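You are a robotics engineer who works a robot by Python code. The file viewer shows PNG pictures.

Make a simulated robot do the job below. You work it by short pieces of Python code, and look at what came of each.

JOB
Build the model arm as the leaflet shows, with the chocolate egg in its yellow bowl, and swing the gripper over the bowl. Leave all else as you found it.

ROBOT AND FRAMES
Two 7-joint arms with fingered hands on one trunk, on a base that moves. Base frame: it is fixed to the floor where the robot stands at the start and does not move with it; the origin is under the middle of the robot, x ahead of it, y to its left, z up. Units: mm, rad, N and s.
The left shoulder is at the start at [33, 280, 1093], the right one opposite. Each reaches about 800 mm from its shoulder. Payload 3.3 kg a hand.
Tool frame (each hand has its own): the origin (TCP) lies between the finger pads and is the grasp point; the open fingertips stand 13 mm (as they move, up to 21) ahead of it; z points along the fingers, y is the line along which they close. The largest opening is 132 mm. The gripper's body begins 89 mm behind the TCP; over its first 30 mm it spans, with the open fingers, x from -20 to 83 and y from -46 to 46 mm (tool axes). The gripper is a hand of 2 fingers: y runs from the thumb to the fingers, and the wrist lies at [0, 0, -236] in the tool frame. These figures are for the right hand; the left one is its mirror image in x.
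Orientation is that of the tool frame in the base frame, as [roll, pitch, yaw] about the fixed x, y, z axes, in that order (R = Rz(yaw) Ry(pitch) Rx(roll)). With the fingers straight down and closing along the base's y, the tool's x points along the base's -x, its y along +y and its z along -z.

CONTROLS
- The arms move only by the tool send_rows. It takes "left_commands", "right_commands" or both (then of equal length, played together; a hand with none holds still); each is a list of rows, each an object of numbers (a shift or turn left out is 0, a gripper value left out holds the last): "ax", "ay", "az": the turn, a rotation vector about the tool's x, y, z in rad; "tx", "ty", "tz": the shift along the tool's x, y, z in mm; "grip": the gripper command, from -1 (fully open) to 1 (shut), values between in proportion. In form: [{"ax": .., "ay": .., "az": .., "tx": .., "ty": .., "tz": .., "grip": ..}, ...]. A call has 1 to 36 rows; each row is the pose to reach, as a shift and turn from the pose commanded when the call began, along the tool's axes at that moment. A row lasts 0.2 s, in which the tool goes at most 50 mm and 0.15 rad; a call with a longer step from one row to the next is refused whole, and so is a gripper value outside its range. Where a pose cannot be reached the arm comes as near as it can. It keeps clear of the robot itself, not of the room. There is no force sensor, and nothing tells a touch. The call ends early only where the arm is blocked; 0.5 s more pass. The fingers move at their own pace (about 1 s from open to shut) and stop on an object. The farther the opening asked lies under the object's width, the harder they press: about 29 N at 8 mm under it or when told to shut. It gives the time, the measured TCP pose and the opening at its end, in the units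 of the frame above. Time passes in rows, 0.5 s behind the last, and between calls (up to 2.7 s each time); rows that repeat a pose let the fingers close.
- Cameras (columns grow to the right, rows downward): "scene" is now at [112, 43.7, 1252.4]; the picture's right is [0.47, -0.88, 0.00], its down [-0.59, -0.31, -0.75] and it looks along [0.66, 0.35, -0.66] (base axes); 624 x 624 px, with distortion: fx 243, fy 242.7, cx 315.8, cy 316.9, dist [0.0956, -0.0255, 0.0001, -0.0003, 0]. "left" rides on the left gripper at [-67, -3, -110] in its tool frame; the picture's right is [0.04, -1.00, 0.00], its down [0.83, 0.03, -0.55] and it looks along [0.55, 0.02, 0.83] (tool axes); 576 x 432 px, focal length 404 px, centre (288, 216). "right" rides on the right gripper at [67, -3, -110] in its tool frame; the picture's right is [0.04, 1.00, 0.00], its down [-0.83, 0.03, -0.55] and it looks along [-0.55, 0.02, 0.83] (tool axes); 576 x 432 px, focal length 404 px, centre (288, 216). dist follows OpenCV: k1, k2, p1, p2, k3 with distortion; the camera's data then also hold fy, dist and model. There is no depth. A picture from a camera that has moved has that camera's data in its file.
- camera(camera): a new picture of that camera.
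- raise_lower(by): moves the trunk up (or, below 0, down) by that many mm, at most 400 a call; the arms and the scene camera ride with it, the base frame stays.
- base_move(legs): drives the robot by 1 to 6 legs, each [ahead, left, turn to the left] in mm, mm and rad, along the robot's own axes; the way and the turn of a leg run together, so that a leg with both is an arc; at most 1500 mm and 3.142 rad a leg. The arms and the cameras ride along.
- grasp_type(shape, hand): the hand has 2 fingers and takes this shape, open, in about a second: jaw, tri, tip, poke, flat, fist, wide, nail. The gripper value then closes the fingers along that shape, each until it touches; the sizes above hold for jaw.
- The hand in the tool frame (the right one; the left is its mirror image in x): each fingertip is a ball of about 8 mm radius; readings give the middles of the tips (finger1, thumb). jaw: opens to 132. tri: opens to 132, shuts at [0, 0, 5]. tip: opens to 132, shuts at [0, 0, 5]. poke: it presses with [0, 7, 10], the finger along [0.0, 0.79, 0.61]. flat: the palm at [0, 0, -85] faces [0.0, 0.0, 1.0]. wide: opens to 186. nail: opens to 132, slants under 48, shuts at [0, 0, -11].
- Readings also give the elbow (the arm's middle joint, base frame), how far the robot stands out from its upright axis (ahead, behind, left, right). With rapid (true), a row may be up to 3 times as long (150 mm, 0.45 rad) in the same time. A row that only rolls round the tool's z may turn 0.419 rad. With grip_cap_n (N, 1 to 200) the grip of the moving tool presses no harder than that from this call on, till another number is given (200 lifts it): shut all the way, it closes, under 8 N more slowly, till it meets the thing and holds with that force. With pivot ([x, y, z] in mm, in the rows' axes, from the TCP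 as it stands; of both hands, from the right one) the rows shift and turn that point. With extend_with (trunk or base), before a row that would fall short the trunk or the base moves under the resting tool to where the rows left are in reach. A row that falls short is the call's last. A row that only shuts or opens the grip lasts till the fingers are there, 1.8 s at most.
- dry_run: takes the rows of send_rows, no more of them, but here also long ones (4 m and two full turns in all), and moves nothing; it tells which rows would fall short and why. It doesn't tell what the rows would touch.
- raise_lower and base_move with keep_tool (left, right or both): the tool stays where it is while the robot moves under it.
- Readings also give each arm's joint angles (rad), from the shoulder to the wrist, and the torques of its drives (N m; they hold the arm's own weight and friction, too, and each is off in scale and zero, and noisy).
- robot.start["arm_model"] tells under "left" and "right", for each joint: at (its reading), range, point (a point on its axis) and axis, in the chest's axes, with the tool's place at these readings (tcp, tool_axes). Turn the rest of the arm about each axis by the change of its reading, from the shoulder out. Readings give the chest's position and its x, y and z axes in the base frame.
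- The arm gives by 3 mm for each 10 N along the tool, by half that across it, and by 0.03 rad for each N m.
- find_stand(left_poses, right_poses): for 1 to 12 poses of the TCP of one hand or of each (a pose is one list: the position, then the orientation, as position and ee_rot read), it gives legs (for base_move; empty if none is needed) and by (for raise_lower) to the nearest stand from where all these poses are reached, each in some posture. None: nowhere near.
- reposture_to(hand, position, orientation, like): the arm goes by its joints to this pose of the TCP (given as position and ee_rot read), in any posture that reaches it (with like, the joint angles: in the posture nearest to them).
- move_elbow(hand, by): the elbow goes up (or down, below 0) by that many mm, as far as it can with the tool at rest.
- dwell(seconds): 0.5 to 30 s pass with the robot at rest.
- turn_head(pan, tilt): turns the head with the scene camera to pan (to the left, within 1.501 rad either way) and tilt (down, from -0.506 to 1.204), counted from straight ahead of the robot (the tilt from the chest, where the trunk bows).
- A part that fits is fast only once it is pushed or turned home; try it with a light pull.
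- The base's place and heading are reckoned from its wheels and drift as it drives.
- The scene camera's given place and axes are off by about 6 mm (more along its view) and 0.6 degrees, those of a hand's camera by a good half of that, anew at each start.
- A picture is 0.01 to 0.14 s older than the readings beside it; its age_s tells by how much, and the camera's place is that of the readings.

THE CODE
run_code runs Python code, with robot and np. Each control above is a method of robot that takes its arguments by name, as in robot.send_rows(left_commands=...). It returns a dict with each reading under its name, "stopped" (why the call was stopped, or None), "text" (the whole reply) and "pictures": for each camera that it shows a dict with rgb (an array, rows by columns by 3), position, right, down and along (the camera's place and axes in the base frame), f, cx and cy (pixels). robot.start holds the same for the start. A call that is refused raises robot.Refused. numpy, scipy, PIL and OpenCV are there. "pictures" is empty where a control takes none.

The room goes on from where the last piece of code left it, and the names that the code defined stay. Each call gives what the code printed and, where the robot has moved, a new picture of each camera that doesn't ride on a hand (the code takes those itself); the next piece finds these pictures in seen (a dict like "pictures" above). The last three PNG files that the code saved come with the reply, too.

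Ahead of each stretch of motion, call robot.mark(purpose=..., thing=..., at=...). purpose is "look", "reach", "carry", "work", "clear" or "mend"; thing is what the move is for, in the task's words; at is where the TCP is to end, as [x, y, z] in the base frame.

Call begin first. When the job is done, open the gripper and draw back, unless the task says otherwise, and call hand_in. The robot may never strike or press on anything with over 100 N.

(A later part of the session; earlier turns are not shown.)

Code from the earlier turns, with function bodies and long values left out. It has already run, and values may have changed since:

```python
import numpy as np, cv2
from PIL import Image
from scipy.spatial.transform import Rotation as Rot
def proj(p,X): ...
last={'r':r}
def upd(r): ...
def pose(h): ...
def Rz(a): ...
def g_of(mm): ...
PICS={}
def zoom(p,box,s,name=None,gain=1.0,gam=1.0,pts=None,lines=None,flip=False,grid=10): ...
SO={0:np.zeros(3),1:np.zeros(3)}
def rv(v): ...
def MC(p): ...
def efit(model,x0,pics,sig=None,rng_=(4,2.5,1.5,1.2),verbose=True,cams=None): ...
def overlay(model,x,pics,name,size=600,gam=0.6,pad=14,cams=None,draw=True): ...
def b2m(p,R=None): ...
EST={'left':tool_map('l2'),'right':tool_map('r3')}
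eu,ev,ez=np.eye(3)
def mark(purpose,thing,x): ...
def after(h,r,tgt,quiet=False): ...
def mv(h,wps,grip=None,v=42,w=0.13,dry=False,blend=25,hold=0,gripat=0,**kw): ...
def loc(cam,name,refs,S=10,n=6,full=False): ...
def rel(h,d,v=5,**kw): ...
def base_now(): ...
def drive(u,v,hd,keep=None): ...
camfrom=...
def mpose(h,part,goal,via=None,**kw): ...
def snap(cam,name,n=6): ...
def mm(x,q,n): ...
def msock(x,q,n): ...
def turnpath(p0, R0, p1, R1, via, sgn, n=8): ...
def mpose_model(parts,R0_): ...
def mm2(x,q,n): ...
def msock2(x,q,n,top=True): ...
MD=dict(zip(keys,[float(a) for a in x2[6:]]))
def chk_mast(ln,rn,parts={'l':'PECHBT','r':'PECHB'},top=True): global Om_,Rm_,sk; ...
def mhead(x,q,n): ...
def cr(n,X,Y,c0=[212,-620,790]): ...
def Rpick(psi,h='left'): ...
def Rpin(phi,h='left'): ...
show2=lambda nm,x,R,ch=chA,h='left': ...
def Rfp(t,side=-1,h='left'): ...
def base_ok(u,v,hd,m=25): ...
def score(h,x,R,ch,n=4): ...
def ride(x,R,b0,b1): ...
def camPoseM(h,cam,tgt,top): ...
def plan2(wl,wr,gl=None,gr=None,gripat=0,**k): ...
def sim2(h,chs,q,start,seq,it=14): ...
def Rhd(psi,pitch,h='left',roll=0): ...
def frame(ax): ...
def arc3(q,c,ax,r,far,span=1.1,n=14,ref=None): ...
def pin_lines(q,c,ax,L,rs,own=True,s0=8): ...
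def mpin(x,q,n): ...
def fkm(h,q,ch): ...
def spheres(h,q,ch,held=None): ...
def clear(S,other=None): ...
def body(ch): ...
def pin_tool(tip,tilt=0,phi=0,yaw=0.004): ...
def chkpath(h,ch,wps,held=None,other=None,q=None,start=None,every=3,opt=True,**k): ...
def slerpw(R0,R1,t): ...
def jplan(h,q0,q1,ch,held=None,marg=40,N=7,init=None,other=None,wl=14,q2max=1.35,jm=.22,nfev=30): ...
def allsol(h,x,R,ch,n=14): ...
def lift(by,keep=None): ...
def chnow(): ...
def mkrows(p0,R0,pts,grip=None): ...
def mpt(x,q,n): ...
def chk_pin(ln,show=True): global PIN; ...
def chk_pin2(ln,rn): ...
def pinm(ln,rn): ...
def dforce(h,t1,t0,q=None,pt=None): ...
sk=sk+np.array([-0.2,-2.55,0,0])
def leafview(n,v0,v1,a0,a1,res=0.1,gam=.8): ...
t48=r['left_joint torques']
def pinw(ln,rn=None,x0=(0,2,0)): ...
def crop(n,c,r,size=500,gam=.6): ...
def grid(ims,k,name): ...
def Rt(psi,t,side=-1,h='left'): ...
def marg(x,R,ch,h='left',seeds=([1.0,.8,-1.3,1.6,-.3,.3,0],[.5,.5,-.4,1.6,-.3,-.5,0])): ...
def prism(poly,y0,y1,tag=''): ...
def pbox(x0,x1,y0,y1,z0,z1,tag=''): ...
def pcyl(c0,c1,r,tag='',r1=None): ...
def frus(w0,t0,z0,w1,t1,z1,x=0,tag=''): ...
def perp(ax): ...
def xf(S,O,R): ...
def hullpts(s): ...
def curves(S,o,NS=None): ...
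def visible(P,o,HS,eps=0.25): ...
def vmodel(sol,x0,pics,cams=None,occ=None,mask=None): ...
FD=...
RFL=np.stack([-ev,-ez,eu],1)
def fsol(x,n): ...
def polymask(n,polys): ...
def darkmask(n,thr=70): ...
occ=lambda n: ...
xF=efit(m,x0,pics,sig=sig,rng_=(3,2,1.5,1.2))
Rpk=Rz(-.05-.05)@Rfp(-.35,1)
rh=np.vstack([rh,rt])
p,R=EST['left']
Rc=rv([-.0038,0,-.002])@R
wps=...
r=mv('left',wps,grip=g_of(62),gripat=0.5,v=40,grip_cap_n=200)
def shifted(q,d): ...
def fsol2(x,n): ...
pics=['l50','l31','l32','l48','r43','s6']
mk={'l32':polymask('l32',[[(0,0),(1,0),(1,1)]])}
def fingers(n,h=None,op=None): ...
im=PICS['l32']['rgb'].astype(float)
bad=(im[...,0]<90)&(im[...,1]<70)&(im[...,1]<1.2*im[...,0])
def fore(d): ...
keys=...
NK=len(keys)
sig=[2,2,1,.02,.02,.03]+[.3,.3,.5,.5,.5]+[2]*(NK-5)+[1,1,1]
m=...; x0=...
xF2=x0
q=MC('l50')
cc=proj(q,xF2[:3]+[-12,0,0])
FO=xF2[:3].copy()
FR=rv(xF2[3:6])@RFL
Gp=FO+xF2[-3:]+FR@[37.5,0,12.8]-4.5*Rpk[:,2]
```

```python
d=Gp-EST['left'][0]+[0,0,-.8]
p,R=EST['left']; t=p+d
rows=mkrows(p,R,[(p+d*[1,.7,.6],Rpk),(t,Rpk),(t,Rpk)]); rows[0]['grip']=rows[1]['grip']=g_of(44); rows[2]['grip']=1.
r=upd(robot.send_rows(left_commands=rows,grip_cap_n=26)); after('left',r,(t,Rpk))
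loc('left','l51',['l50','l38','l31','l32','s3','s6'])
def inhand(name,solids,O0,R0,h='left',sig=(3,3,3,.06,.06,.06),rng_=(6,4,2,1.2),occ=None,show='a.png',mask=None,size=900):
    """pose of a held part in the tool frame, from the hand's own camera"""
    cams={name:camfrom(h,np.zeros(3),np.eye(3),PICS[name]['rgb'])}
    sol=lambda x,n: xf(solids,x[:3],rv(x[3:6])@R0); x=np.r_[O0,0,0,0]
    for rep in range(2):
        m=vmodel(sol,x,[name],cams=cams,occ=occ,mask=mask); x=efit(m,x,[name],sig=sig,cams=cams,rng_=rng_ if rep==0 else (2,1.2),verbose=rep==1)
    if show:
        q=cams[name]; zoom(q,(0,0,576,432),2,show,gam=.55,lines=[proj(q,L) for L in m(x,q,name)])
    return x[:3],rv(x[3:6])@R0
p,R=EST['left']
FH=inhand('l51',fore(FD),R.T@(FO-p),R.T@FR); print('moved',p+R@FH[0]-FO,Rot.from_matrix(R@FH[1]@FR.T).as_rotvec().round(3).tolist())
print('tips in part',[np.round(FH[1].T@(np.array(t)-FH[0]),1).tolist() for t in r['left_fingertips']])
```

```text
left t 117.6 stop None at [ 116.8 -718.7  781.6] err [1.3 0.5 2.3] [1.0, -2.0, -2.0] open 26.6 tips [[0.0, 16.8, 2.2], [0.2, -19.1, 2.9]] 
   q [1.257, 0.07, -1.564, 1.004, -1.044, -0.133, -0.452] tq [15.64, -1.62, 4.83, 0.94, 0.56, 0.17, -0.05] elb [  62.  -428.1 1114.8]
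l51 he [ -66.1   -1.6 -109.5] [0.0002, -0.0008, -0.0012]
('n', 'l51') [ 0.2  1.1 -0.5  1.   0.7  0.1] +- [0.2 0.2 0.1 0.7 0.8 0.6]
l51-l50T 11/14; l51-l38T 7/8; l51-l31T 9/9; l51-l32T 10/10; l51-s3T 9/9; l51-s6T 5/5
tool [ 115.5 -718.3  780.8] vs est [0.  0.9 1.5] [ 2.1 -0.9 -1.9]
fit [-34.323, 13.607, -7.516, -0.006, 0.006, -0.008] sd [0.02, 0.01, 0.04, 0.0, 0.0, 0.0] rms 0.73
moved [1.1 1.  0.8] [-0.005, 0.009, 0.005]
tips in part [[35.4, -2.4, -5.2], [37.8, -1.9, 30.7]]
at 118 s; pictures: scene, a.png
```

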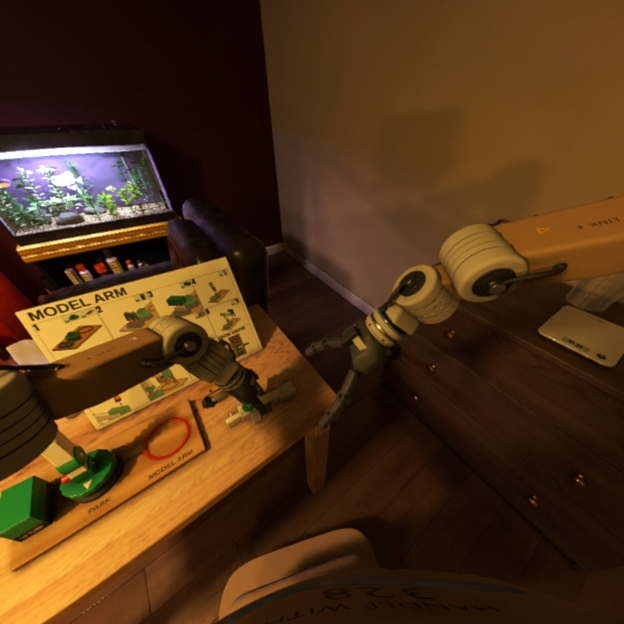

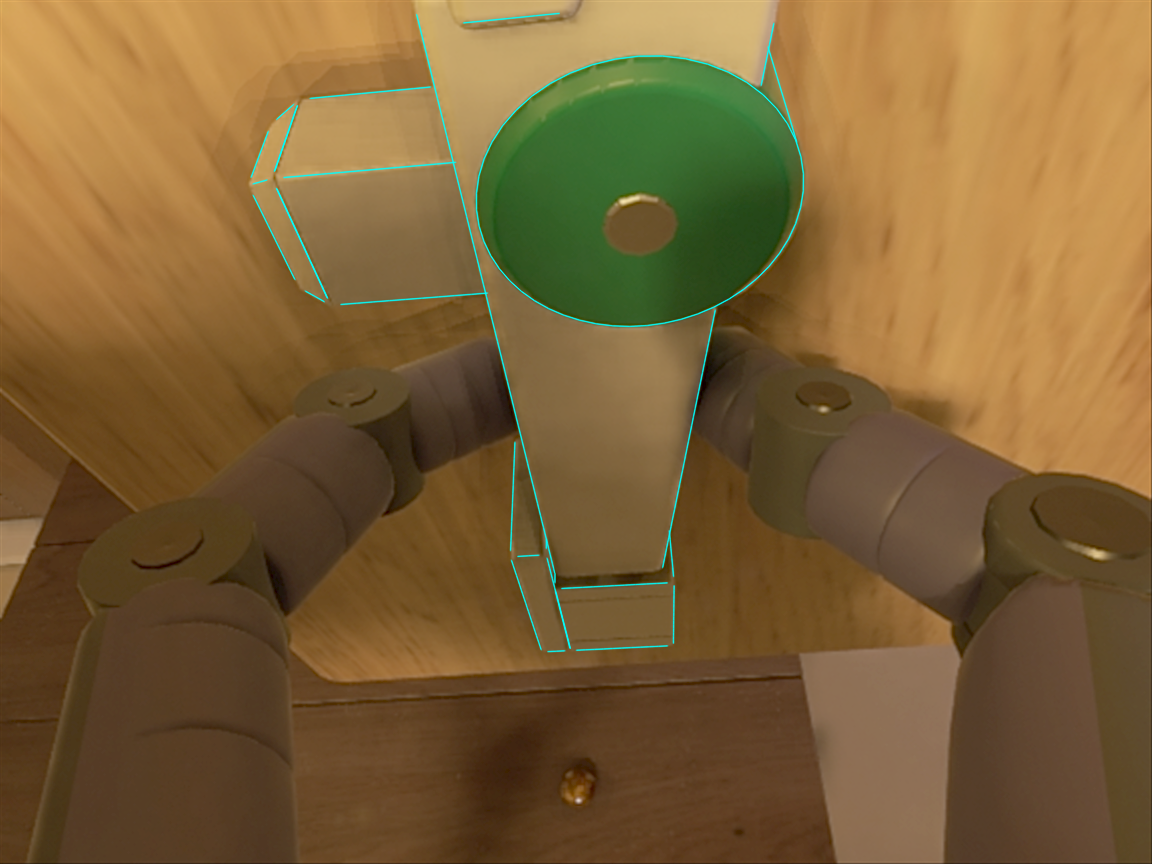

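```python
RFA=np.stack([-eu,-ev,ez],1)
MTOP=sk[:3]+Rz(.005)@[MD['bx'],0,MD['bz1']]; print(MTOP)
def tool_for(H,O,Rp): R=Rp@H[1].T; return np.array(O,float)-R@H[0],R
b0=base_now(); b1=np.array([-225,-396,-.28]); print(b0,base_ok(*b1))
hovA=tool_for(FH,MTOP+[-3,0,52],RFA); hovB=ride(*hovA,b1,b0); print(hovA[0],hovB[0])
p,R=EST['left']; ch=chnow()
held=[(*(FH[0]+FH[1]@[x,0,12]),20) for x in (-48,-20,10,40,70,100)]+[(*(FH[0]+FH[1]@[0,0,-15]),14)]
wps=[(p+[0,0,45],R),(hovB[0],hovB[1])]
q=chkpath('left',ch,wps,held=held,other=rh,every=2)
mv('left',wps,dry=True)
pr,Rr=ride(*EST['right'],b0,b1); print('right after ride',pr)
qc=camfrom('right',pr,Rr,PICS['r44']['rgb']); print(qc['position'])
pts=np.array([MTOP,MTOP+[48,0,30],MTOP+[-98,0,23],MTOP+[-140,0,45],sk[:3],[375,-337,780]])
print(proj(qc,pts).round())
zoom(qc,(0,0,576,432),1.5,'a.png',pts=proj(qc,pts));
```

```text
[ 187.7 -379.6  945.3]
[-321.1 -569.    -0.4] True
[ 149.1 -375.1 1008.9] [  53.2 -587.7 1008.9]
19 rows
0 e 0 m 0.40 [1.3, 0.09, -1.58, 1.06, -1.07, -0.11, -0.4] [115.0, -718.0, 801.0] elb [68.0, -428.0, 1129.0] clr 15 19
2 e 0 m 0.49 [1.37, 0.28, -1.61, 1.44, -0.97, -0.17, -0.35] [110.0, -707.0, 841.0] elb [88.0, -377.0, 1148.0] clr 46 19
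4 e 0 m 0.69 [1.36, 0.48, -1.65, 1.72, -0.78, -0.27, -0.53] [103.0, -692.0, 863.0] elb [94.0, -318.0, 1148.0] clr 58 19
6 e 0 m 0.62 [1.3, 0.66, -1.66, 1.9, -0.57, -0.29, -0.82] [96.0, -677.0, 884.0] elb [86.0, -264.0, 1141.0] clr 73 19
8 e 0 m 0.53 [1.22, 0.82, -1.64, 1.99, -0.37, -0.2, -1.15] [88.0, -661.0, 906.0] elb [70.0, -218.0, 1132.0] clr 82 24
10 e 0 m 0.51 [1.15, 0.94, -1.62, 2.01, -0.23, -0.02, -1.45] [81.0, -646.0, 928.0] elb [53.0, -185.0, 1128.0] clr 77 6
12 e 0 m 0.54 [1.09, 1.01, -1.61, 1.97, -0.13, 0.22, -1.69] [73.0, -630.0, 949.0] elb [40.0, -165.0, 1126.0] clr 54 6
14 e 0 m 0.61 [1.06, 1.04, -1.59, 1.9, -0.08, 0.47, -1.89] [66.0, -615.0, 971.0] elb [34.0, -156.0, 1126.0] clr 33 6
16 e 0 m 0.70 [1.06, 1.04, -1.58, 1.81, -0.06, 0.72, -2.07] [59.0, -599.0, 993.0] elb [34.0, -156.0, 1127.0] clr 17 6
18 e 0 m 0.77 [1.09, 1.03, -1.59, 1.74, -0.06, 0.91, -2.19] [53.0, -588.0, 1009.0] elb [38.0, -161.0, 1128.0] clr 9 6
19 every row is in reach
right after ride [  94.4 -578.9  981.3]
[  55.3 -693.6 1020.3]
[[254. 238.]
 [201. 274.]
 [370. 262.]
 [429. 291.]
 [280. 122.]
 [130. 118.]]
at 118 s; pictures: scene, a.png
```

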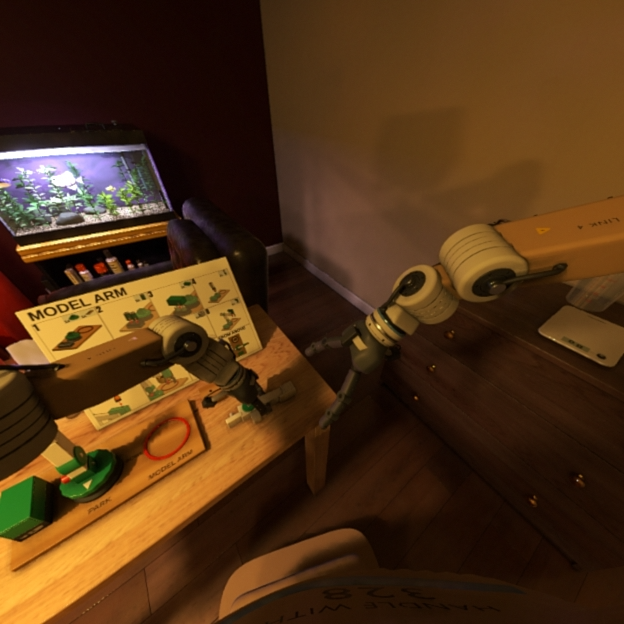

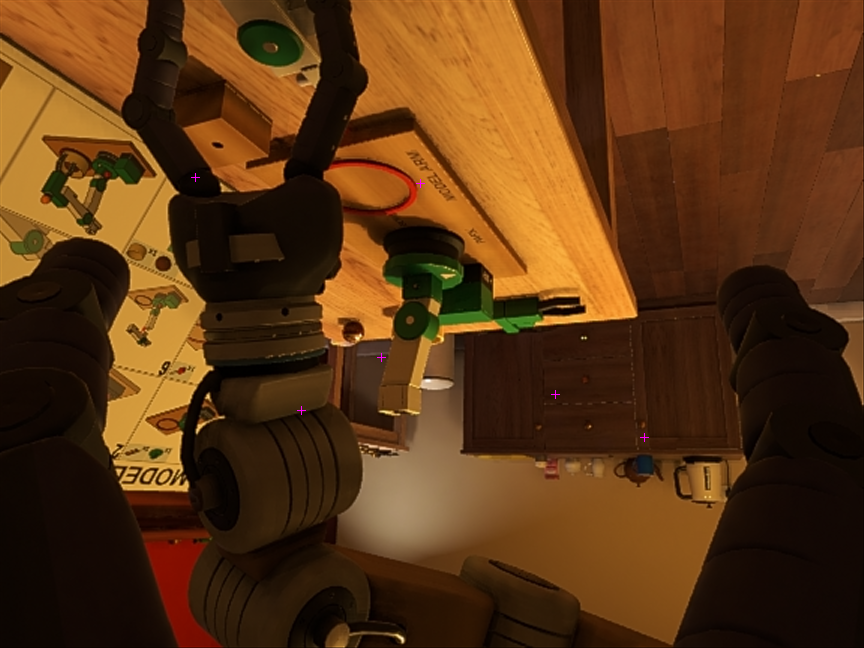

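```python
hovA=tool_for(FH,MTOP+[-3,0,97],RFA); hovB=ride(*hovA,b1,b0)
wps=[(p+[0,0,45],R),(hovB[0],hovB[1])]
q=chkpath('left',ch,wps,held=held,other=rh,every=4)
if mv('left',wps,dry=True):
    mark('carry','forearm',tool_for(FH,MTOP,RFA)[0])
    r=mv('left',wps)
    snap('left','l52'); PICS['l52']['n']=np.zeros(6)
    FH2=inhand('l52',fore(FD),*FH); print(FH2[0]-FH[0],Rot.from_matrix(FH2[1]@FH[1].T).as_rotvec().round(3).tolist())
```

```text
19 rows
0 e 0 m 0.40 [1.3, 0.09, -1.58, 1.06, -1.07, -0.11, -0.4] [115.0, -718.0, 801.0] elb [68.0, -428.0, 1129.0] clr 15 19
4 e 0 m 0.67 [1.38, 0.48, -1.64, 1.74, -0.8, -0.26, -0.5] [103.0, -692.0, 872.0] elb [95.0, -318.0, 1154.0] clr 67 19
8 e 0 m 0.49 [1.27, 0.83, -1.62, 2.03, -0.42, -0.2, -1.09] [88.0, -661.0, 926.0] elb [73.0, -216.0, 1143.0] clr 74 24
12 e 0 m 0.47 [1.15, 1.04, -1.57, 2.04, -0.18, 0.19, -1.62] [73.0, -630.0, 980.0] elb [41.0, -159.0, 1140.0] clr 77 6
16 e 0 m 0.61 [1.13, 1.09, -1.53, 1.91, -0.1, 0.69, -1.98] [59.0, -599.0, 1034.0] elb [32.0, -146.0, 1143.0] clr 54 6
18 e 0 m 0.67 [1.15, 1.08, -1.52, 1.84, -0.09, 0.87, -2.1] [53.0, -588.0, 1054.0] elb [35.0, -149.0, 1145.0] clr 52 6
19 every row is in reach
left t 122.5 stop None at [  52.5 -589.5 1055.2] err [-0.7 -1.9  1.3] [-1.0, 2.0, 6.0] open 26.0 tips [[-0.2, 17.7, 3.6], [0.2, -19.1, 2.9]] 
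   q [1.056, 1.082, -1.382, 1.873, -0.183, 0.831, -2.126] tq [10.06, 2.86, 6.53, 1.88, 1.4, 0.39, -0.04] elb [  32.5 -143.2 1134.9]
l52 he [ -65.2   -3.6 -111.9] [-0.0013, -0.001, -0.0018]
fit [-34.589, 14.326, -6.814, 0.016, 0.009, -0.002] sd [0.02, 0.01, 0.04, 0.0, 0.0, 0.0] rms 0.8
[-0.3  0.7  0.7] [0.016, 0.009, -0.002]
at 123 s; pictures: scene, a.png
```

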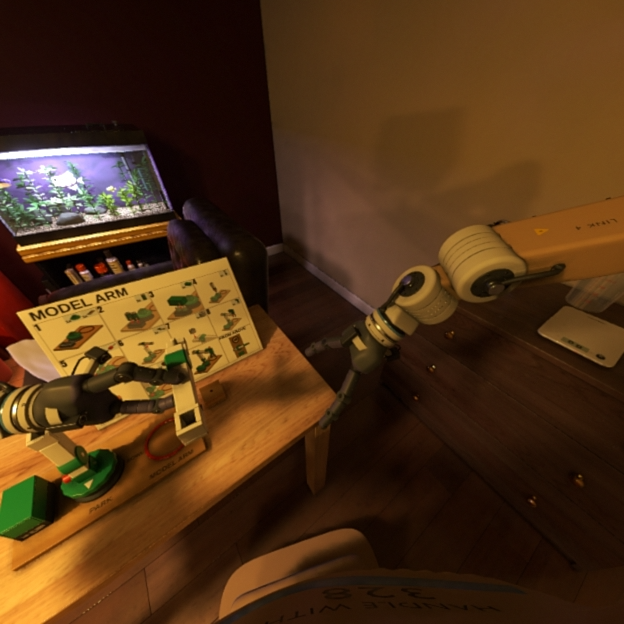

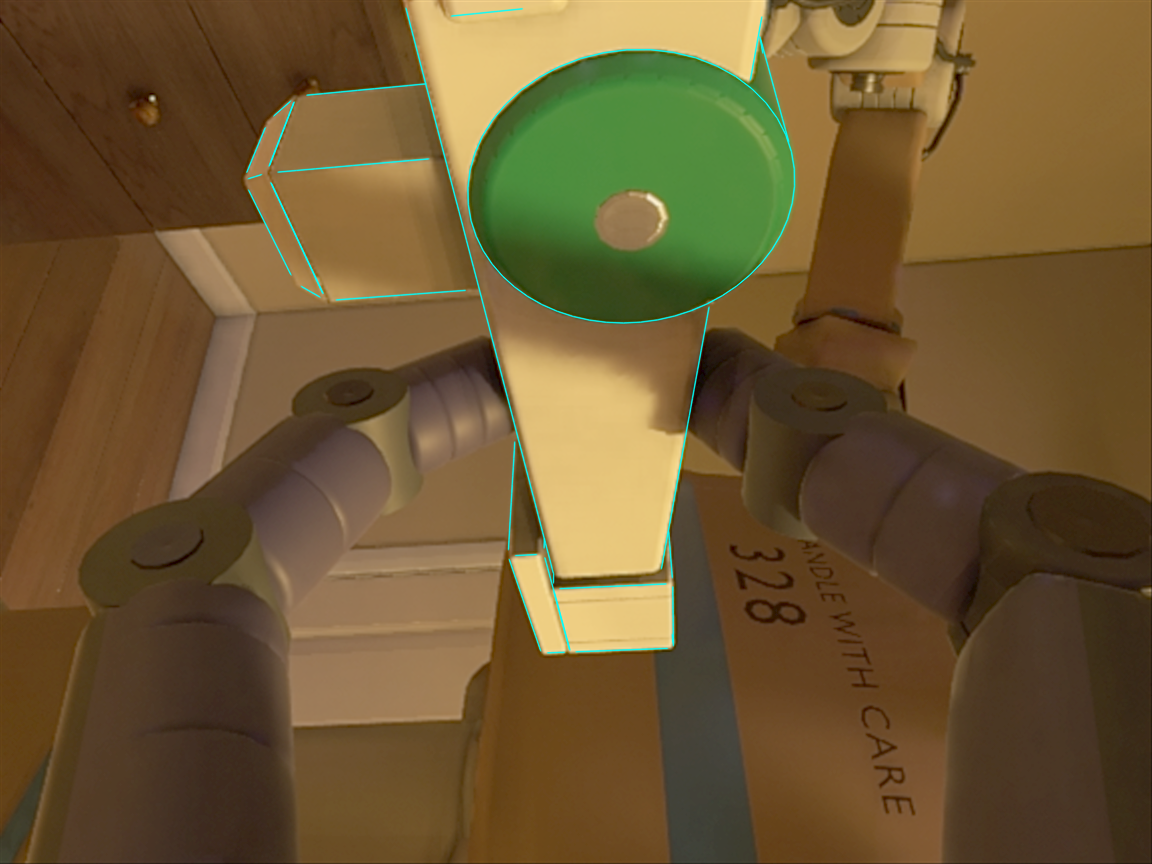

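```python
OLD={'l52':PICS.pop('l52')}; FH=FH2
r=drive(*b1)
loc('scene','s7',['s3','s4','s6'],S=25)
loc('right','r45',['r44','r41','r34','r22'],S=25)
snap('left','l53'); PICS['l53']['n']=np.zeros(6)
Image.fromarray(np.hstack([PICS['l53']['rgb'],PICS['r45']['rgb']])).save('a.png')
print(SO)
```

```text
left [ 148.6 -377.  1054.3] moved [ 95.4 210.6   0.4] [1.056, 1.082, -1.382, 1.873, -0.183, 0.831, -2.126]
right [  95.9 -579.8  981.4] moved [118.7 204.8   0.1] [1.981, 0.726, -2.121, 2.112, -0.471, 0.197, -0.075]
stopped None base [-223.116, -398.614, -0.283] t 124.5
('so', 4) [-0.4  3.9  9.2] +- [1.  1.1 1.2]
('n', 's7') [-0.   0.  -1.4  0.1  0.1  0. ] +- [1.  1.  0.2 0.2 0.4 1.2]
s7-s3T 281/285; s7-s3L 346/347; s7-s4T 194/195; s7-s4L 281/284; s7-s6T 174/174; s7-s6P 34/50; s7-s6L 346/350
r45 he [  67.6   -1.6 -111.3] [0.0008, 0.0028, -0.0014]
('n', 'r45') [ 0.3  1.8 -0.6  1.1  0.8  0.6] +- [0.1 0.  0.1 0.1 0.1 0.1]
r45-r44T 92/112; r45-r44P 8/14; r45-r41T 117/128; r45-r41P 6/9; r45-r41L 41/44; r45-r34T 115/128; r45-r34L 41/45; r45-r22T 99/101; r45-r22L 14/14
tool [  92.4 -582.4  981.3] vs est [-3.5 -2.6 -0.1] [-0.7  0.2  2. ]
l53 he [ -66.1   -4.1 -108.8] [-0.0042, 0.0025, 0.0001]
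{0: array([ 2.4, -3.3,  0. ]), 1: array([0., 0., 0.]), 2: array([-0.2,  2.1,  0. ]), 3: array([1.7, 7.5, 0. ]), 4: array([-0.4,  3.9,  0. ])}
at 124 s; pictures: scene, a.png
```

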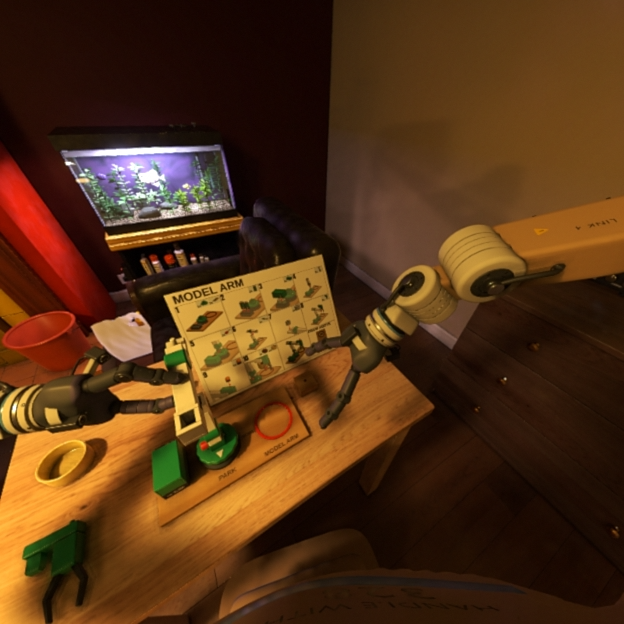

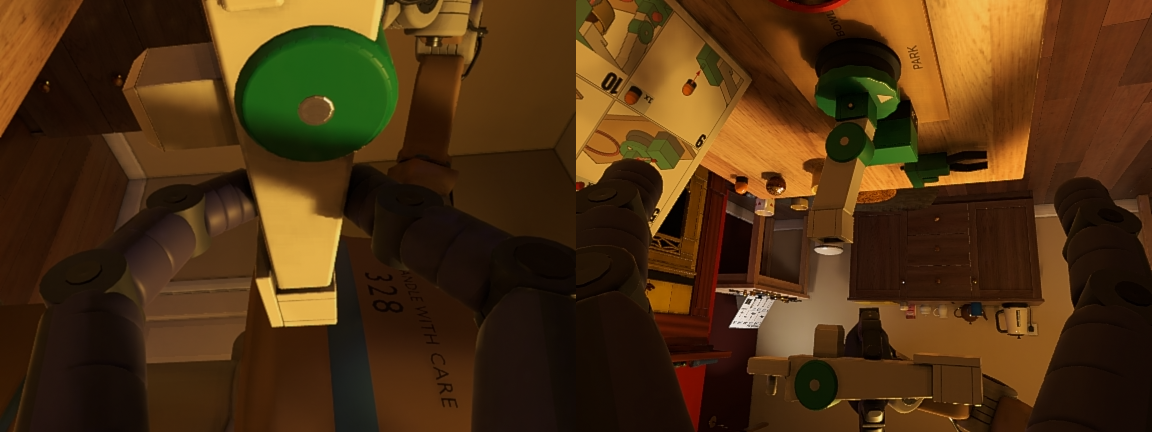

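```python
OLD['l53']=PICS.pop('l53')
def mast(d=MD):
    t=lambda z:d['tx0']+d['tk']*z
    return [pcyl([d['hubx'],-d['huby'],d['hubz']],[d['hubx'],d['huby'],d['hubz']],d['hubr'],'hub'),
            prism([(t(2)-d['tw'],2),(t(2)+d['tw'],2),(t(d['bz0'])+d['tw']-.3,d['bz0']+.5),(t(d['bz0'])-d['tw']+.3,d['bz0']+.5)],-d['ty'],d['ty'],'shaft'),
            pbox(d['bx']-d['bw'],d['bx']+d['bw'],-d['bt'],d['bt'],d['bz0'],d['bz1'],'top'),
            pbox(-15.75,15.75,-13.65,13.65,-23,0,'tsock')]
def asocc(S): return [dict(s,occ=True) for s in S]
def posefit(solids,O0,R0,pics,sig=(3,3,3,.02,.02,.02),rng_=(5,3,2,1.2),occ=None,mask=None,cams=None,show=None,size=600,verbose=True):
    sol=lambda x,n: xf(solids,x[:3],rv(x[3:6])@R0); x=np.r_[O0,0,0,0]
    for rep in range(2):
        m=vmodel(sol,x,pics,cams=cams,occ=occ,mask=mask); x=efit(m,x,pics,sig=sig,cams=cams,rng_=rng_ if rep==0 else (2,1.2),verbose=verbose and rep==1)
    if show: overlay(m,x,pics,show,size=size,cams=cams,gam=.5)
    return x[:3],rv(x[3:6])@R0
p,R=b2m(*pose('left')); print(p)
Fw=posefit(fore(FD),p+R@FH[0],R@FH[1],['r45','s7'],show='a.png')
print('tool from part',tool_for(FH,*Fw)[0],Rot.from_matrix(Fw[1]@RFA.T).as_rotvec().round(3).tolist())
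Mw=posefit(mast(),sk[:3],Rz(.005),['r45','l48','s6'],sig=(1,1,.3,.01,.01,.02),rng_=(3,2,1.2),show='b.png',size=500)
print('mast top',Mw[0]+Mw[1]@[MD['bx'],0,MD['bz1']],Rot.from_matrix(Mw[1]).as_rotvec().round(3).tolist())
```

```text
[ 146.5 -380.6 1054.3]
fit [180.386, -387.858, 1041.278, 0.019, -0.002, -0.008] sd [0.03, 0.07, 0.02, 0.0, 0.0, 0.0] rms 0.78
tool from part [ 144.8 -382.6 1053.8] [0.002, 0.008, -0.014]
fit [167.993, -379.795, 837.158, -0.002, 0.004, 0.014] sd [0.02, 0.06, 0.02, 0.0, 0.0, 0.0] rms 0.68
mast top [ 188.  -379.2  945.5] [-0.002, 0.004, 0.019]
at 124 s; pictures: a.png, b.png
```

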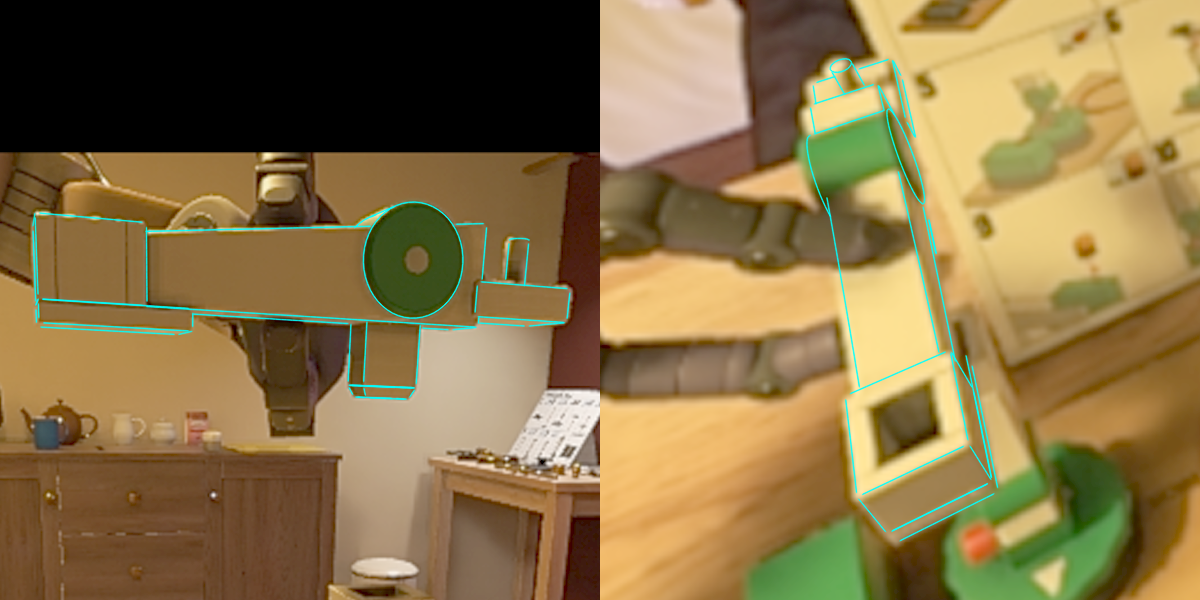

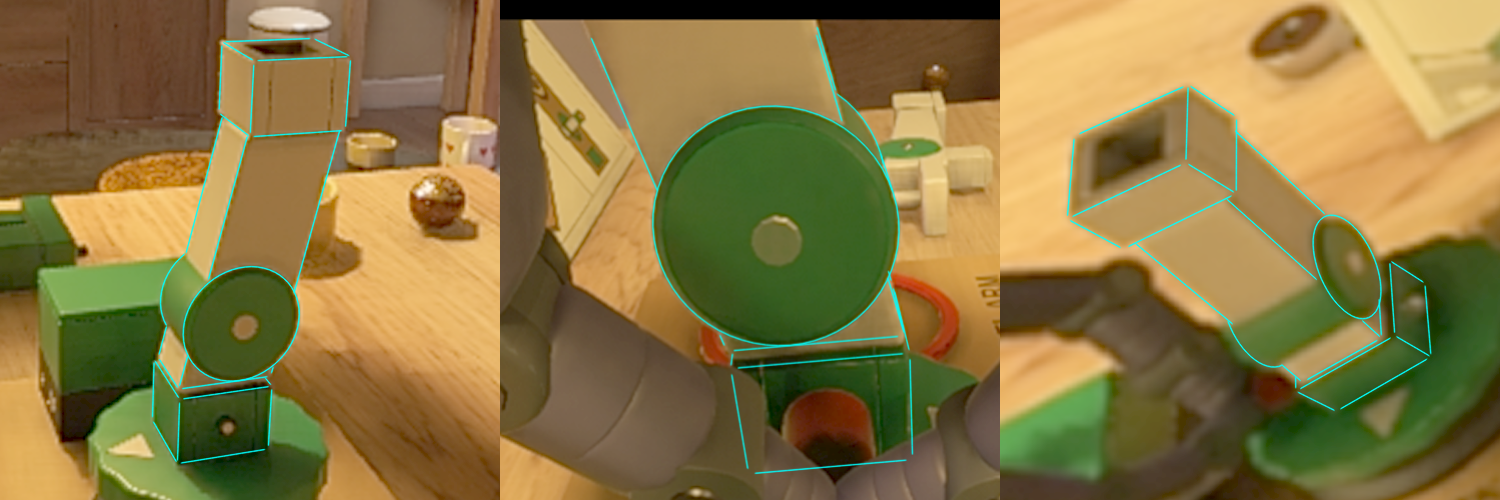

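```python
MTOP=Mw[0]+Mw[1]@[MD['bx'],0,MD['bz1']]; RFA1=Rz(.016)@RFA
EST['left']=tool_for(FH,*Fw)
r=mpose('left',Fw,(MTOP+[0,0,31.5],RFA1),v=25)
def pairfit(ln,rn,sn,SA,A,SB,B,sigA=(2,2,2,.02,.02,.02),sigB=(1,1,.5,.005,.005,.02),show='a.png',size=600,occ=None,lcam=None,rng_=(6,4,2,1.2),focus=None):
    """joint fit of the held part A and the target B; the left camera's pose is free (it rides with A)"""
    pics=[n for n in (ln,rn,sn) if n]; cams={n:MC(n) for n in pics if n!=ln}
    if ln: cams[ln]=lcam
    c0=np.array(A[0])
    def sol(x,n):
        S=xf(SA,x[:3],rv(x[3:6])@A[1])+xf(SB,x[6:9],rv(x[9:12])@B[1])
        if n==ln: D=rv(x[15:18]); S=xf(S,c0-D@c0+x[12:15],D)
        return S
    x=np.r_[A[0],0,0,0,B[0],0,0,0,np.zeros(6)]; x0=x.copy(); sig=list(sigA)+list(sigB)+[2,2,2,.006,.006,.006]
    for rep in range(2):
        m=vmodel(sol,x,pics,cams=cams,occ=occ); x=efit(m,x,pics,sig=sig,cams=cams,rng_=rng_ if rep==0 else (2,1.2),verbose=False)
    if show:
        ims=[]
        for n in pics:
            q=cams[n]; Ls=[proj(q,L) for L in m(x,q,n)]; f=np.array(A[0] if focus is None else focus[0]); rr=45 if focus is None else focus[1]; cc=proj(q,f); h=rr*q['f']/((f-q['position'])@q['along'])
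            ims.append(cv2.resize(zoom(q,(cc[0]-h,cc[1]-h,cc[0]+h,cc[1]+h),size/(2*h),gam=.55,lines=Ls,flip=bool(q['down'][2]>0.3)),(size,size)))
        grid(ims,len(ims),show)
    return (x[:3],rv(x[3:6])@A[1]),(x[6:9],rv(x[9:12])@B[1]),x[12:]
def rvec(R): return Rot.from_matrix(R).as_rotvec().round(3).tolist()
def look_fore(ln,rn,sn=None,show='a.png'):
    global FH,Fw,Mw,MTOP
    loc('right',rn,['r45','r41','r34']); 
    if sn: loc('scene',sn,['s7','s3'])
    snap('left',ln); FH=inhand(ln,fore(FD),*FH,show=None,rng_=(4,2,1.2)); OLD[ln]=PICS.pop(ln)
    p,R=EST['left']; F0=posefit(fore(FD),p+R@FH[0],R@FH[1],[n for n in (rn,sn) if n],sig=(3,3,4,.01,.01,.01),verbose=False)
    lc=camfrom('left',*tool_for(FH,*F0),OLD[ln]['rgb'])
    Fw,Mw,dx=pairfit(ln,rn,sn,fore(FD),F0,mast(),Mw,lcam=lc,show=show,size=500,focus=(MTOP+[0,0,8],45))
    MTOP=Mw[0]+Mw[1]@[MD['bx'],0,MD['bz1']]; t=tool_for(FH,*Fw); print('tool',t[0],'vs est',t[0]-p,rvec(t[1]@R.T),'dx',dx.round(3).tolist())
    print('root-top',np.round(Fw[0]-MTOP,2).tolist(),'pegtip-top',np.round(Fw[0]-Fw[1][:,2]*24.5-MTOP,2).tolist(),'rel rot',rvec(Fw[1]@RFA.T@Mw[1].T),'mast',MTOP,rvec(Mw[1]))
    return t
T=look_fore('l54','r46','s8')
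```

```text
left t 126.4 stop None at [ 154.2 -376.3  992.3] err [ 2.  -1.3  3.1] [-13.0, 1.0, 6.0] open 26.0 tips [[-0.2, 17.7, 3.6], [0.2, -19.1, 2.9]] 
   q [0.96, 1.025, -1.45, 1.726, -0.148, 0.883, -2.276] tq [10.62, 3.62, 6.26, 2.1, 1.17, 0.63, -0.08] elb [  79.3   45.2 1111.7]
r46 he [  67.9   -2.1 -112.2] [0.0029, 0.0016, 0.0021]
('n', 'r46') [ 0.9  1.3 -1.3  1.5 -0.6  1.7] +- [0.1 0.  0.  0.1 0.1 0.1]
r46-r45T 270/292; r46-r45P 27/45; r46-r45L 42/46; r46-r41T 117/126; r46-r41P 7/9; r46-r41L 42/43; r46-r34T 113/125; r46-r34L 43/44
tool [  91.8 -583.6  981.2] vs est [-0.6 -1.1 -0.1] [ 1.  -0.1 -0.1]
('n', 's8') [ 0.2 -0.1 -1.2  0.1  0.4  0. ] +- [0.2 0.1 0.2 0.2 0.3 0.1]
s8-s7T 391/409; s8-s7P 83/83; s8-s7L 355/357; s8-s3T 273/276; s8-s3L 346/346
l54 he [ -66.1   -2.8 -110.7] [-0.0014, -0.001, -0.0002]
fit [-34.702, 14.274, -7.0, 0.003, -0.003, 0.001] sd [0.02, 0.01, 0.04, 0.0, 0.0, 0.0] rms 0.81
tool [ 151.8 -377.5  990.5] vs est [-0.4 -2.4  1.3] [0.004, -0.008, -0.006] dx [-0.322, -0.291, 0.013, 0.004, 0.001, 0.003]
root-top [0.36, -2.04, 33.07] pegtip-top [0.54, -2.04, 8.57] rel rot [0.004, -0.007, -0.007] mast [ 187.5 -379.6  945.5] [-0.004, -0.0, 0.02]
at 126 s; pictures: scene, a.png
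```

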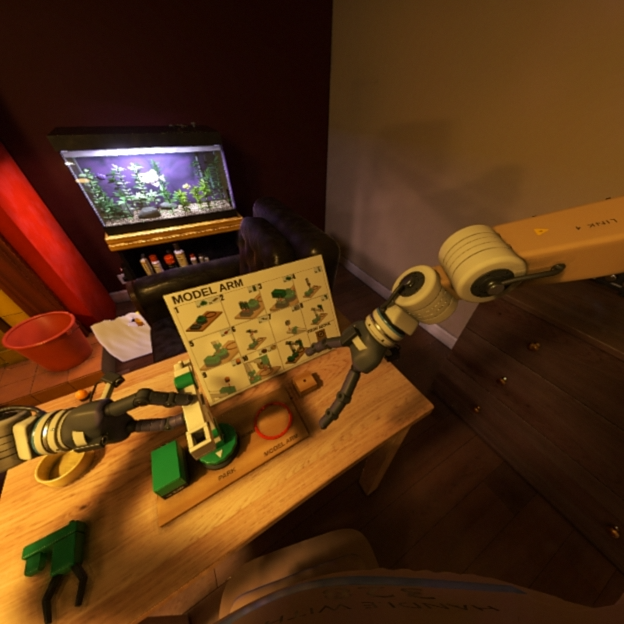

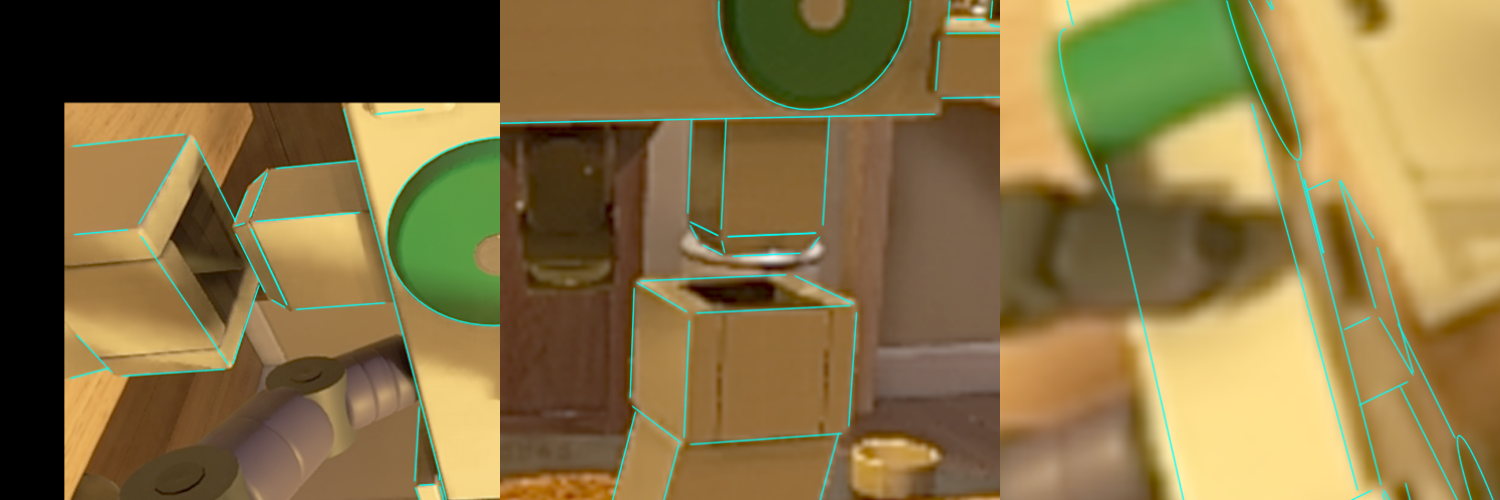

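```python
EST['left']=T; RFA1=Mw[1]@RFA; t54=last['r']['left_joint torques']
r=mpose('left',Fw,(MTOP+[0,0,15.5],RFA1),via=[(MTOP+[0,.2,27.5],RFA1)],v=5,blend=2)
print(dforce('left',r['left_joint torques'],t54))
T=look_fore('l55','r47','s9')
```

```text
left t 127.6 stop None at [ 153.3 -373.6  974.5] err [1.8 2.  1.4] [-18.0, 4.0, 13.0] open 25.9 tips [[-1.0, 16.5, 3.9], [0.2, -19.1, 2.9]] 
   q [0.925, 1.007, -1.464, 1.686, -0.127, 0.904, -2.307] tq [9.55, 3.4, 5.57, 1.85, 1.09, 0.71, -0.1] elb [  76.6   44.9 1104.7]
(array([-0.7,  0.3, -1. ]), array([-0.6, -0.3, -0.2, -0.2,  0.2,  0.1, -0. ]))
r47 he [  67.9   -2.1 -112.2] [0.003, 0.0016, 0.002]
('n', 'r47') [ 1.   1.3 -1.3  1.5 -0.5  1.6] +- [0.1 0.  0.  0.1 0.1 0.1]
r47-r45T 272/294; r47-r45P 26/42; r47-r45L 44/46; r47-r41T 116/129; r47-r41P 7/9; r47-r41L 42/44; r47-r34T 114/129; r47-r34L 44/45
tool [  91.8 -583.6  981.2] vs est [-0.  0. -0.] [-0.   0.   0.1]
('n', 's9') [ 0.2 -0.1 -1.2  0.2  0.4  0. ] +- [0.2 0.1 0.2 0.2 0.3 0.1]
s9-s7T 382/400; s9-s7P 76/76; s9-s7L 355/358; s9-s3T 279/282; s9-s3L 346/346
l55 he [ -66.1   -4.1 -108.8] [-0.0002, 0.0003, -0.0007]
fit [-34.961, 14.112, -7.16, -0.006, 0.003, 0.004] sd [0.02, 0.01, 0.05, 0.0, 0.0, 0.0] rms 0.84
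tool [ 150.9 -375.5  973.9] vs est [-0.6  0.1  0.7] [-0.003, -0.003, 0.001] dx [-0.396, -0.093, 0.163, 0.017, 0.002, -0.003]
root-top [0.03, 0.82, 16.27] pegtip-top [0.25, 0.78, -8.23] rel rot [-0.007, -0.006, -0.004] mast [ 187.2 -380.3  945.8] [0.005, -0.003, 0.022]
at 128 s; pictures: scene, a.png
```

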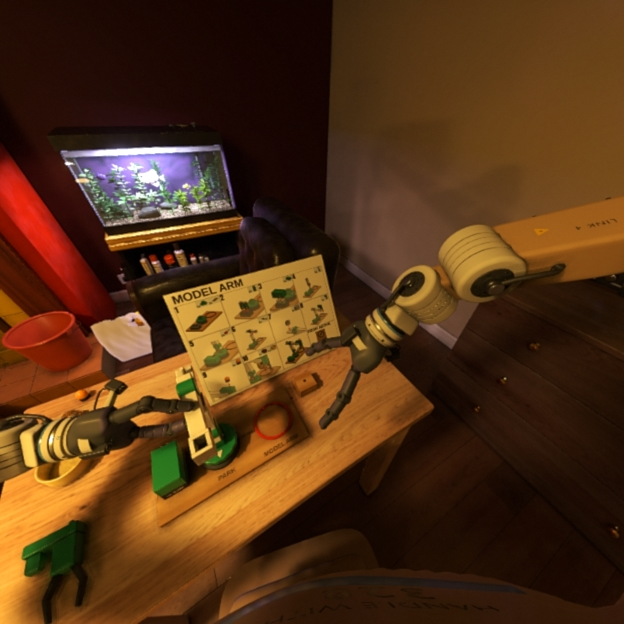

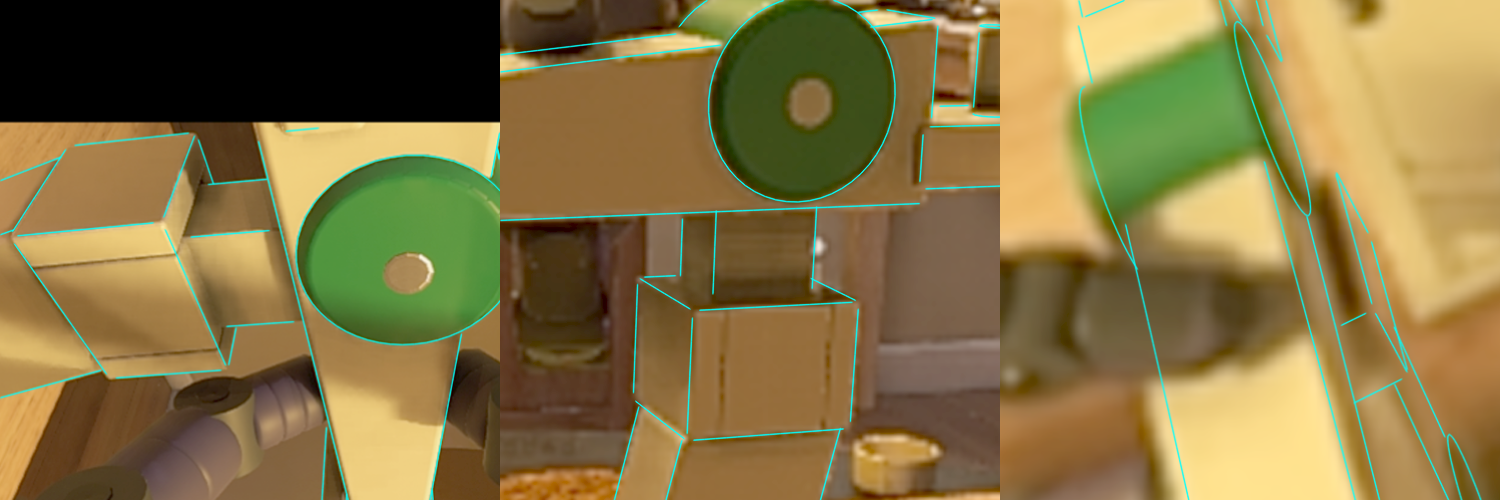

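```python
mark('work','forearm (press home on the mast)',T[0]-[0,0,16])
t55=last['r']['left_joint torques']
r=rel('left',[0,0,-19],v=6)
print(dforce('left',r['left_joint torques'],t55)); CMD=EST['left']
EST['left']=(EST['left'][0]+[0,0,3.5],EST['left'][1])
T=look_fore('l56','r48','s10')
```

```text
left t 129.0 stop None at [ 153.7 -374.3  958.4] err [2.2 1.4 4.3] [-23.0, 1.0, 11.0] open 25.4 tips [[0.0, 16.0, 3.2], [-0.2, -19.7, 3.5]] 
   q [0.904, 0.974, -1.482, 1.621, -0.117, 0.937, -2.342] tq [7.11, 4.35, 3.4, -0.41, -0.13, -0.71, -0.05] elb [  77.6   36.7 1094.7]
(array([ 1.2,  0. , -8. ]), array([-0.1, -0.1,  0.2, -0.1, -0.1,  0. ,  0.1]))
r48 he [  67.9   -2.1 -112.1] [0.003, 0.0012, 0.0021]
('n', 'r48') [ 0.9  1.3 -1.2  1.3 -0.5  1.6] +- [0.1 0.  0.  0.1 0.1 0.1]
r48-r45T 270/299; r48-r45P 29/39; r48-r45L 44/47; r48-r41T 125/137; r48-r41P 6/8; r48-r41L 41/44; r48-r34T 116/133; r48-r34L 44/44
tool [  91.5 -583.8  981.2] vs est [-0.3 -0.3  0.1] [ 0.2 -0.1 -0.1]
('n', 's10') [ 0.3 -0.  -1.1  0.2  0.5  0. ] +- [0.2 0.1 0.2 0.2 0.3 0.1]
s10-s7T 371/395; s10-s7P 73/73; s10-s7L 358/363; s10-s3T 284/286; s10-s3L 345/347
l56 he [ -66.4   -3.2 -110.2] [0.0012, -0.0008, -0.0019]
fit [-34.354, 13.618, -7.108, 0.02, -0.005, -0.012] sd [0.03, 0.02, 0.07, 0.0, 0.0, 0.0] rms 0.96
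tool [ 151.5 -376.5  957.9] vs est [ 0.1 -0.8  0.3] [0.029, -0.02, -0.009] dx [-0.089, -0.306, 1.077, 0.048, -0.016, -0.009]
root-top [0.31, 0.64, 0.95] pegtip-top [0.52, 0.98, -23.55] rel rot [0.003, -0.004, -0.005] mast [ 187.1 -380.9  946.1] [0.011, -0.005, 0.017]
at 129 s; pictures: scene, a.png
```

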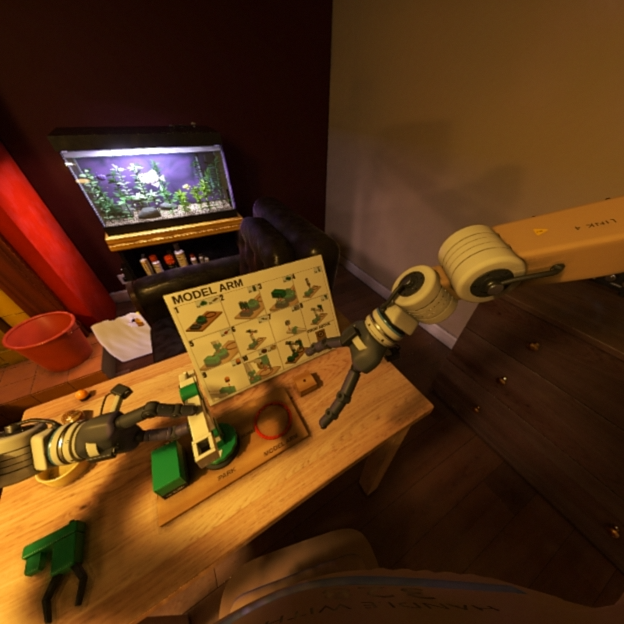

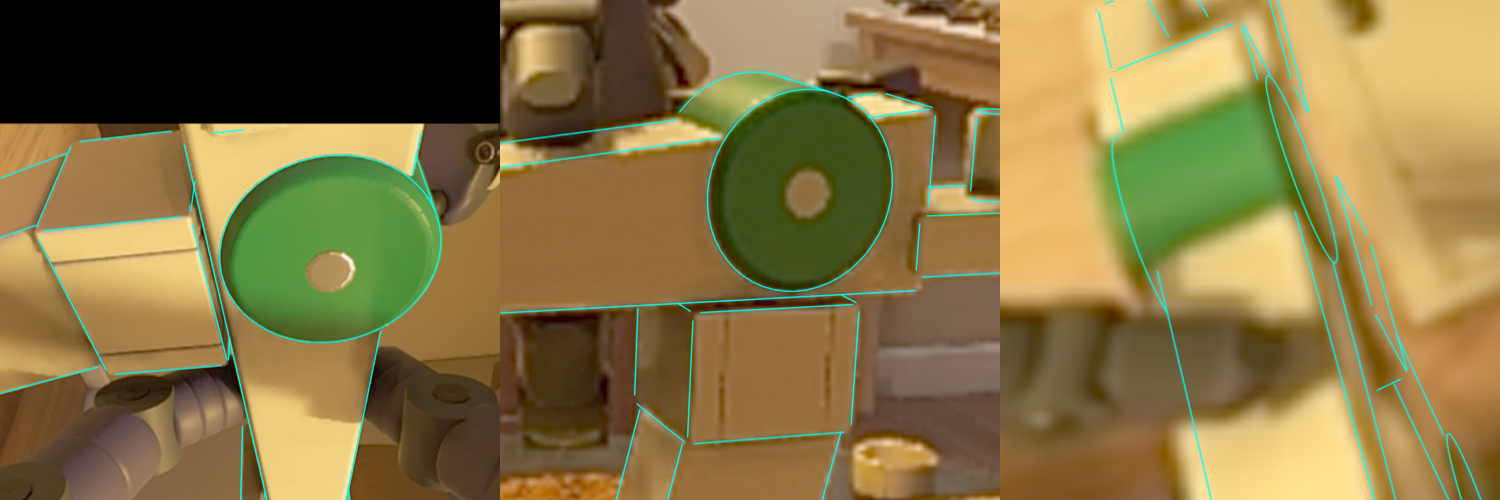

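```python
def gap_fore(ln,show=None):
    cams={ln:camfrom('left',np.zeros(3),np.eye(3),OLD[ln]['rgb'])}
    S1=fore(FD); S2=mast()
    def sol(x,n):
        O=x[:3]; R=rv(x[3:6])@FH[1]; Rm=R@RFA.T@rv(x[9:12]); Om=O+R@RFA.T@x[6:9]-Rm@[MD['bx'],0,MD['bz1']]
        return xf(S1,O,R)+xf(S2,Om,Rm)
    x=np.r_[FH[0],0,0,0,0,0,-1,0,0,0]
    for rep in range(2):
        m=vmodel(sol,x,[ln],cams=cams); x=efit(m,x,[ln],sig=[2,2,2,.03,.03,.03,.2,.2,2,.005,.005,.005],cams=cams,rng_=(4,2,1.2),verbose=False)
    print(ln,'mast top - root',np.round(x[6:9],2).tolist(),'inhand',np.round(x[:6],3).tolist())
gap_fore('l56')
EST['left']=CMD
r=rel('left',[0,0,-5.5],v=5); CMD=EST['left']; print(dforce('left',r['left_joint torques'],t55))
snap('left','l57'); OLD['l57']=PICS.pop('l57'); gap_fore('l57')
grid([zoom(OLD[n],(150,20,290,230),4.5,gam=.6) for n in ('l56','l57')],2,'a.png')
```

```text
l56 mast top - root [-0.36, -0.39, -0.95] inhand [-34.676, 12.551, -6.638, -0.031, 0.009, 0.006]
left t 129.9 stop None at [ 153.6 -374.2  955.1] err [2.1 1.5 6.5] [-30.0, 2.0, 12.0] open 25.4 tips [[0.6, 13.5, 3.2], [0.3, -23.2, 4.7]] 
   q [0.897, 0.963, -1.484, 1.606, -0.108, 0.948, -2.349] tq [4.68, 4.49, 0.14, -1.42, -1.47, -1.63, -0.08] elb [  77.9   35.7 1092.8]
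(array([ -0.6,  -0.7, -15.6]), array([ 0.4, -0. , -0.1, -0. , -0. ,  0. ,  0. ]))
l57 he [ -65.6   -3.2 -110.2] [0.0009, -0.0006, 0.0019]
l57 mast top - root [0.63, 0.43, -3.55] inhand [-34.081, 11.702, -6.414, -0.009, 0.004, -0.011]
at 130 s; pictures: scene, a.png
```

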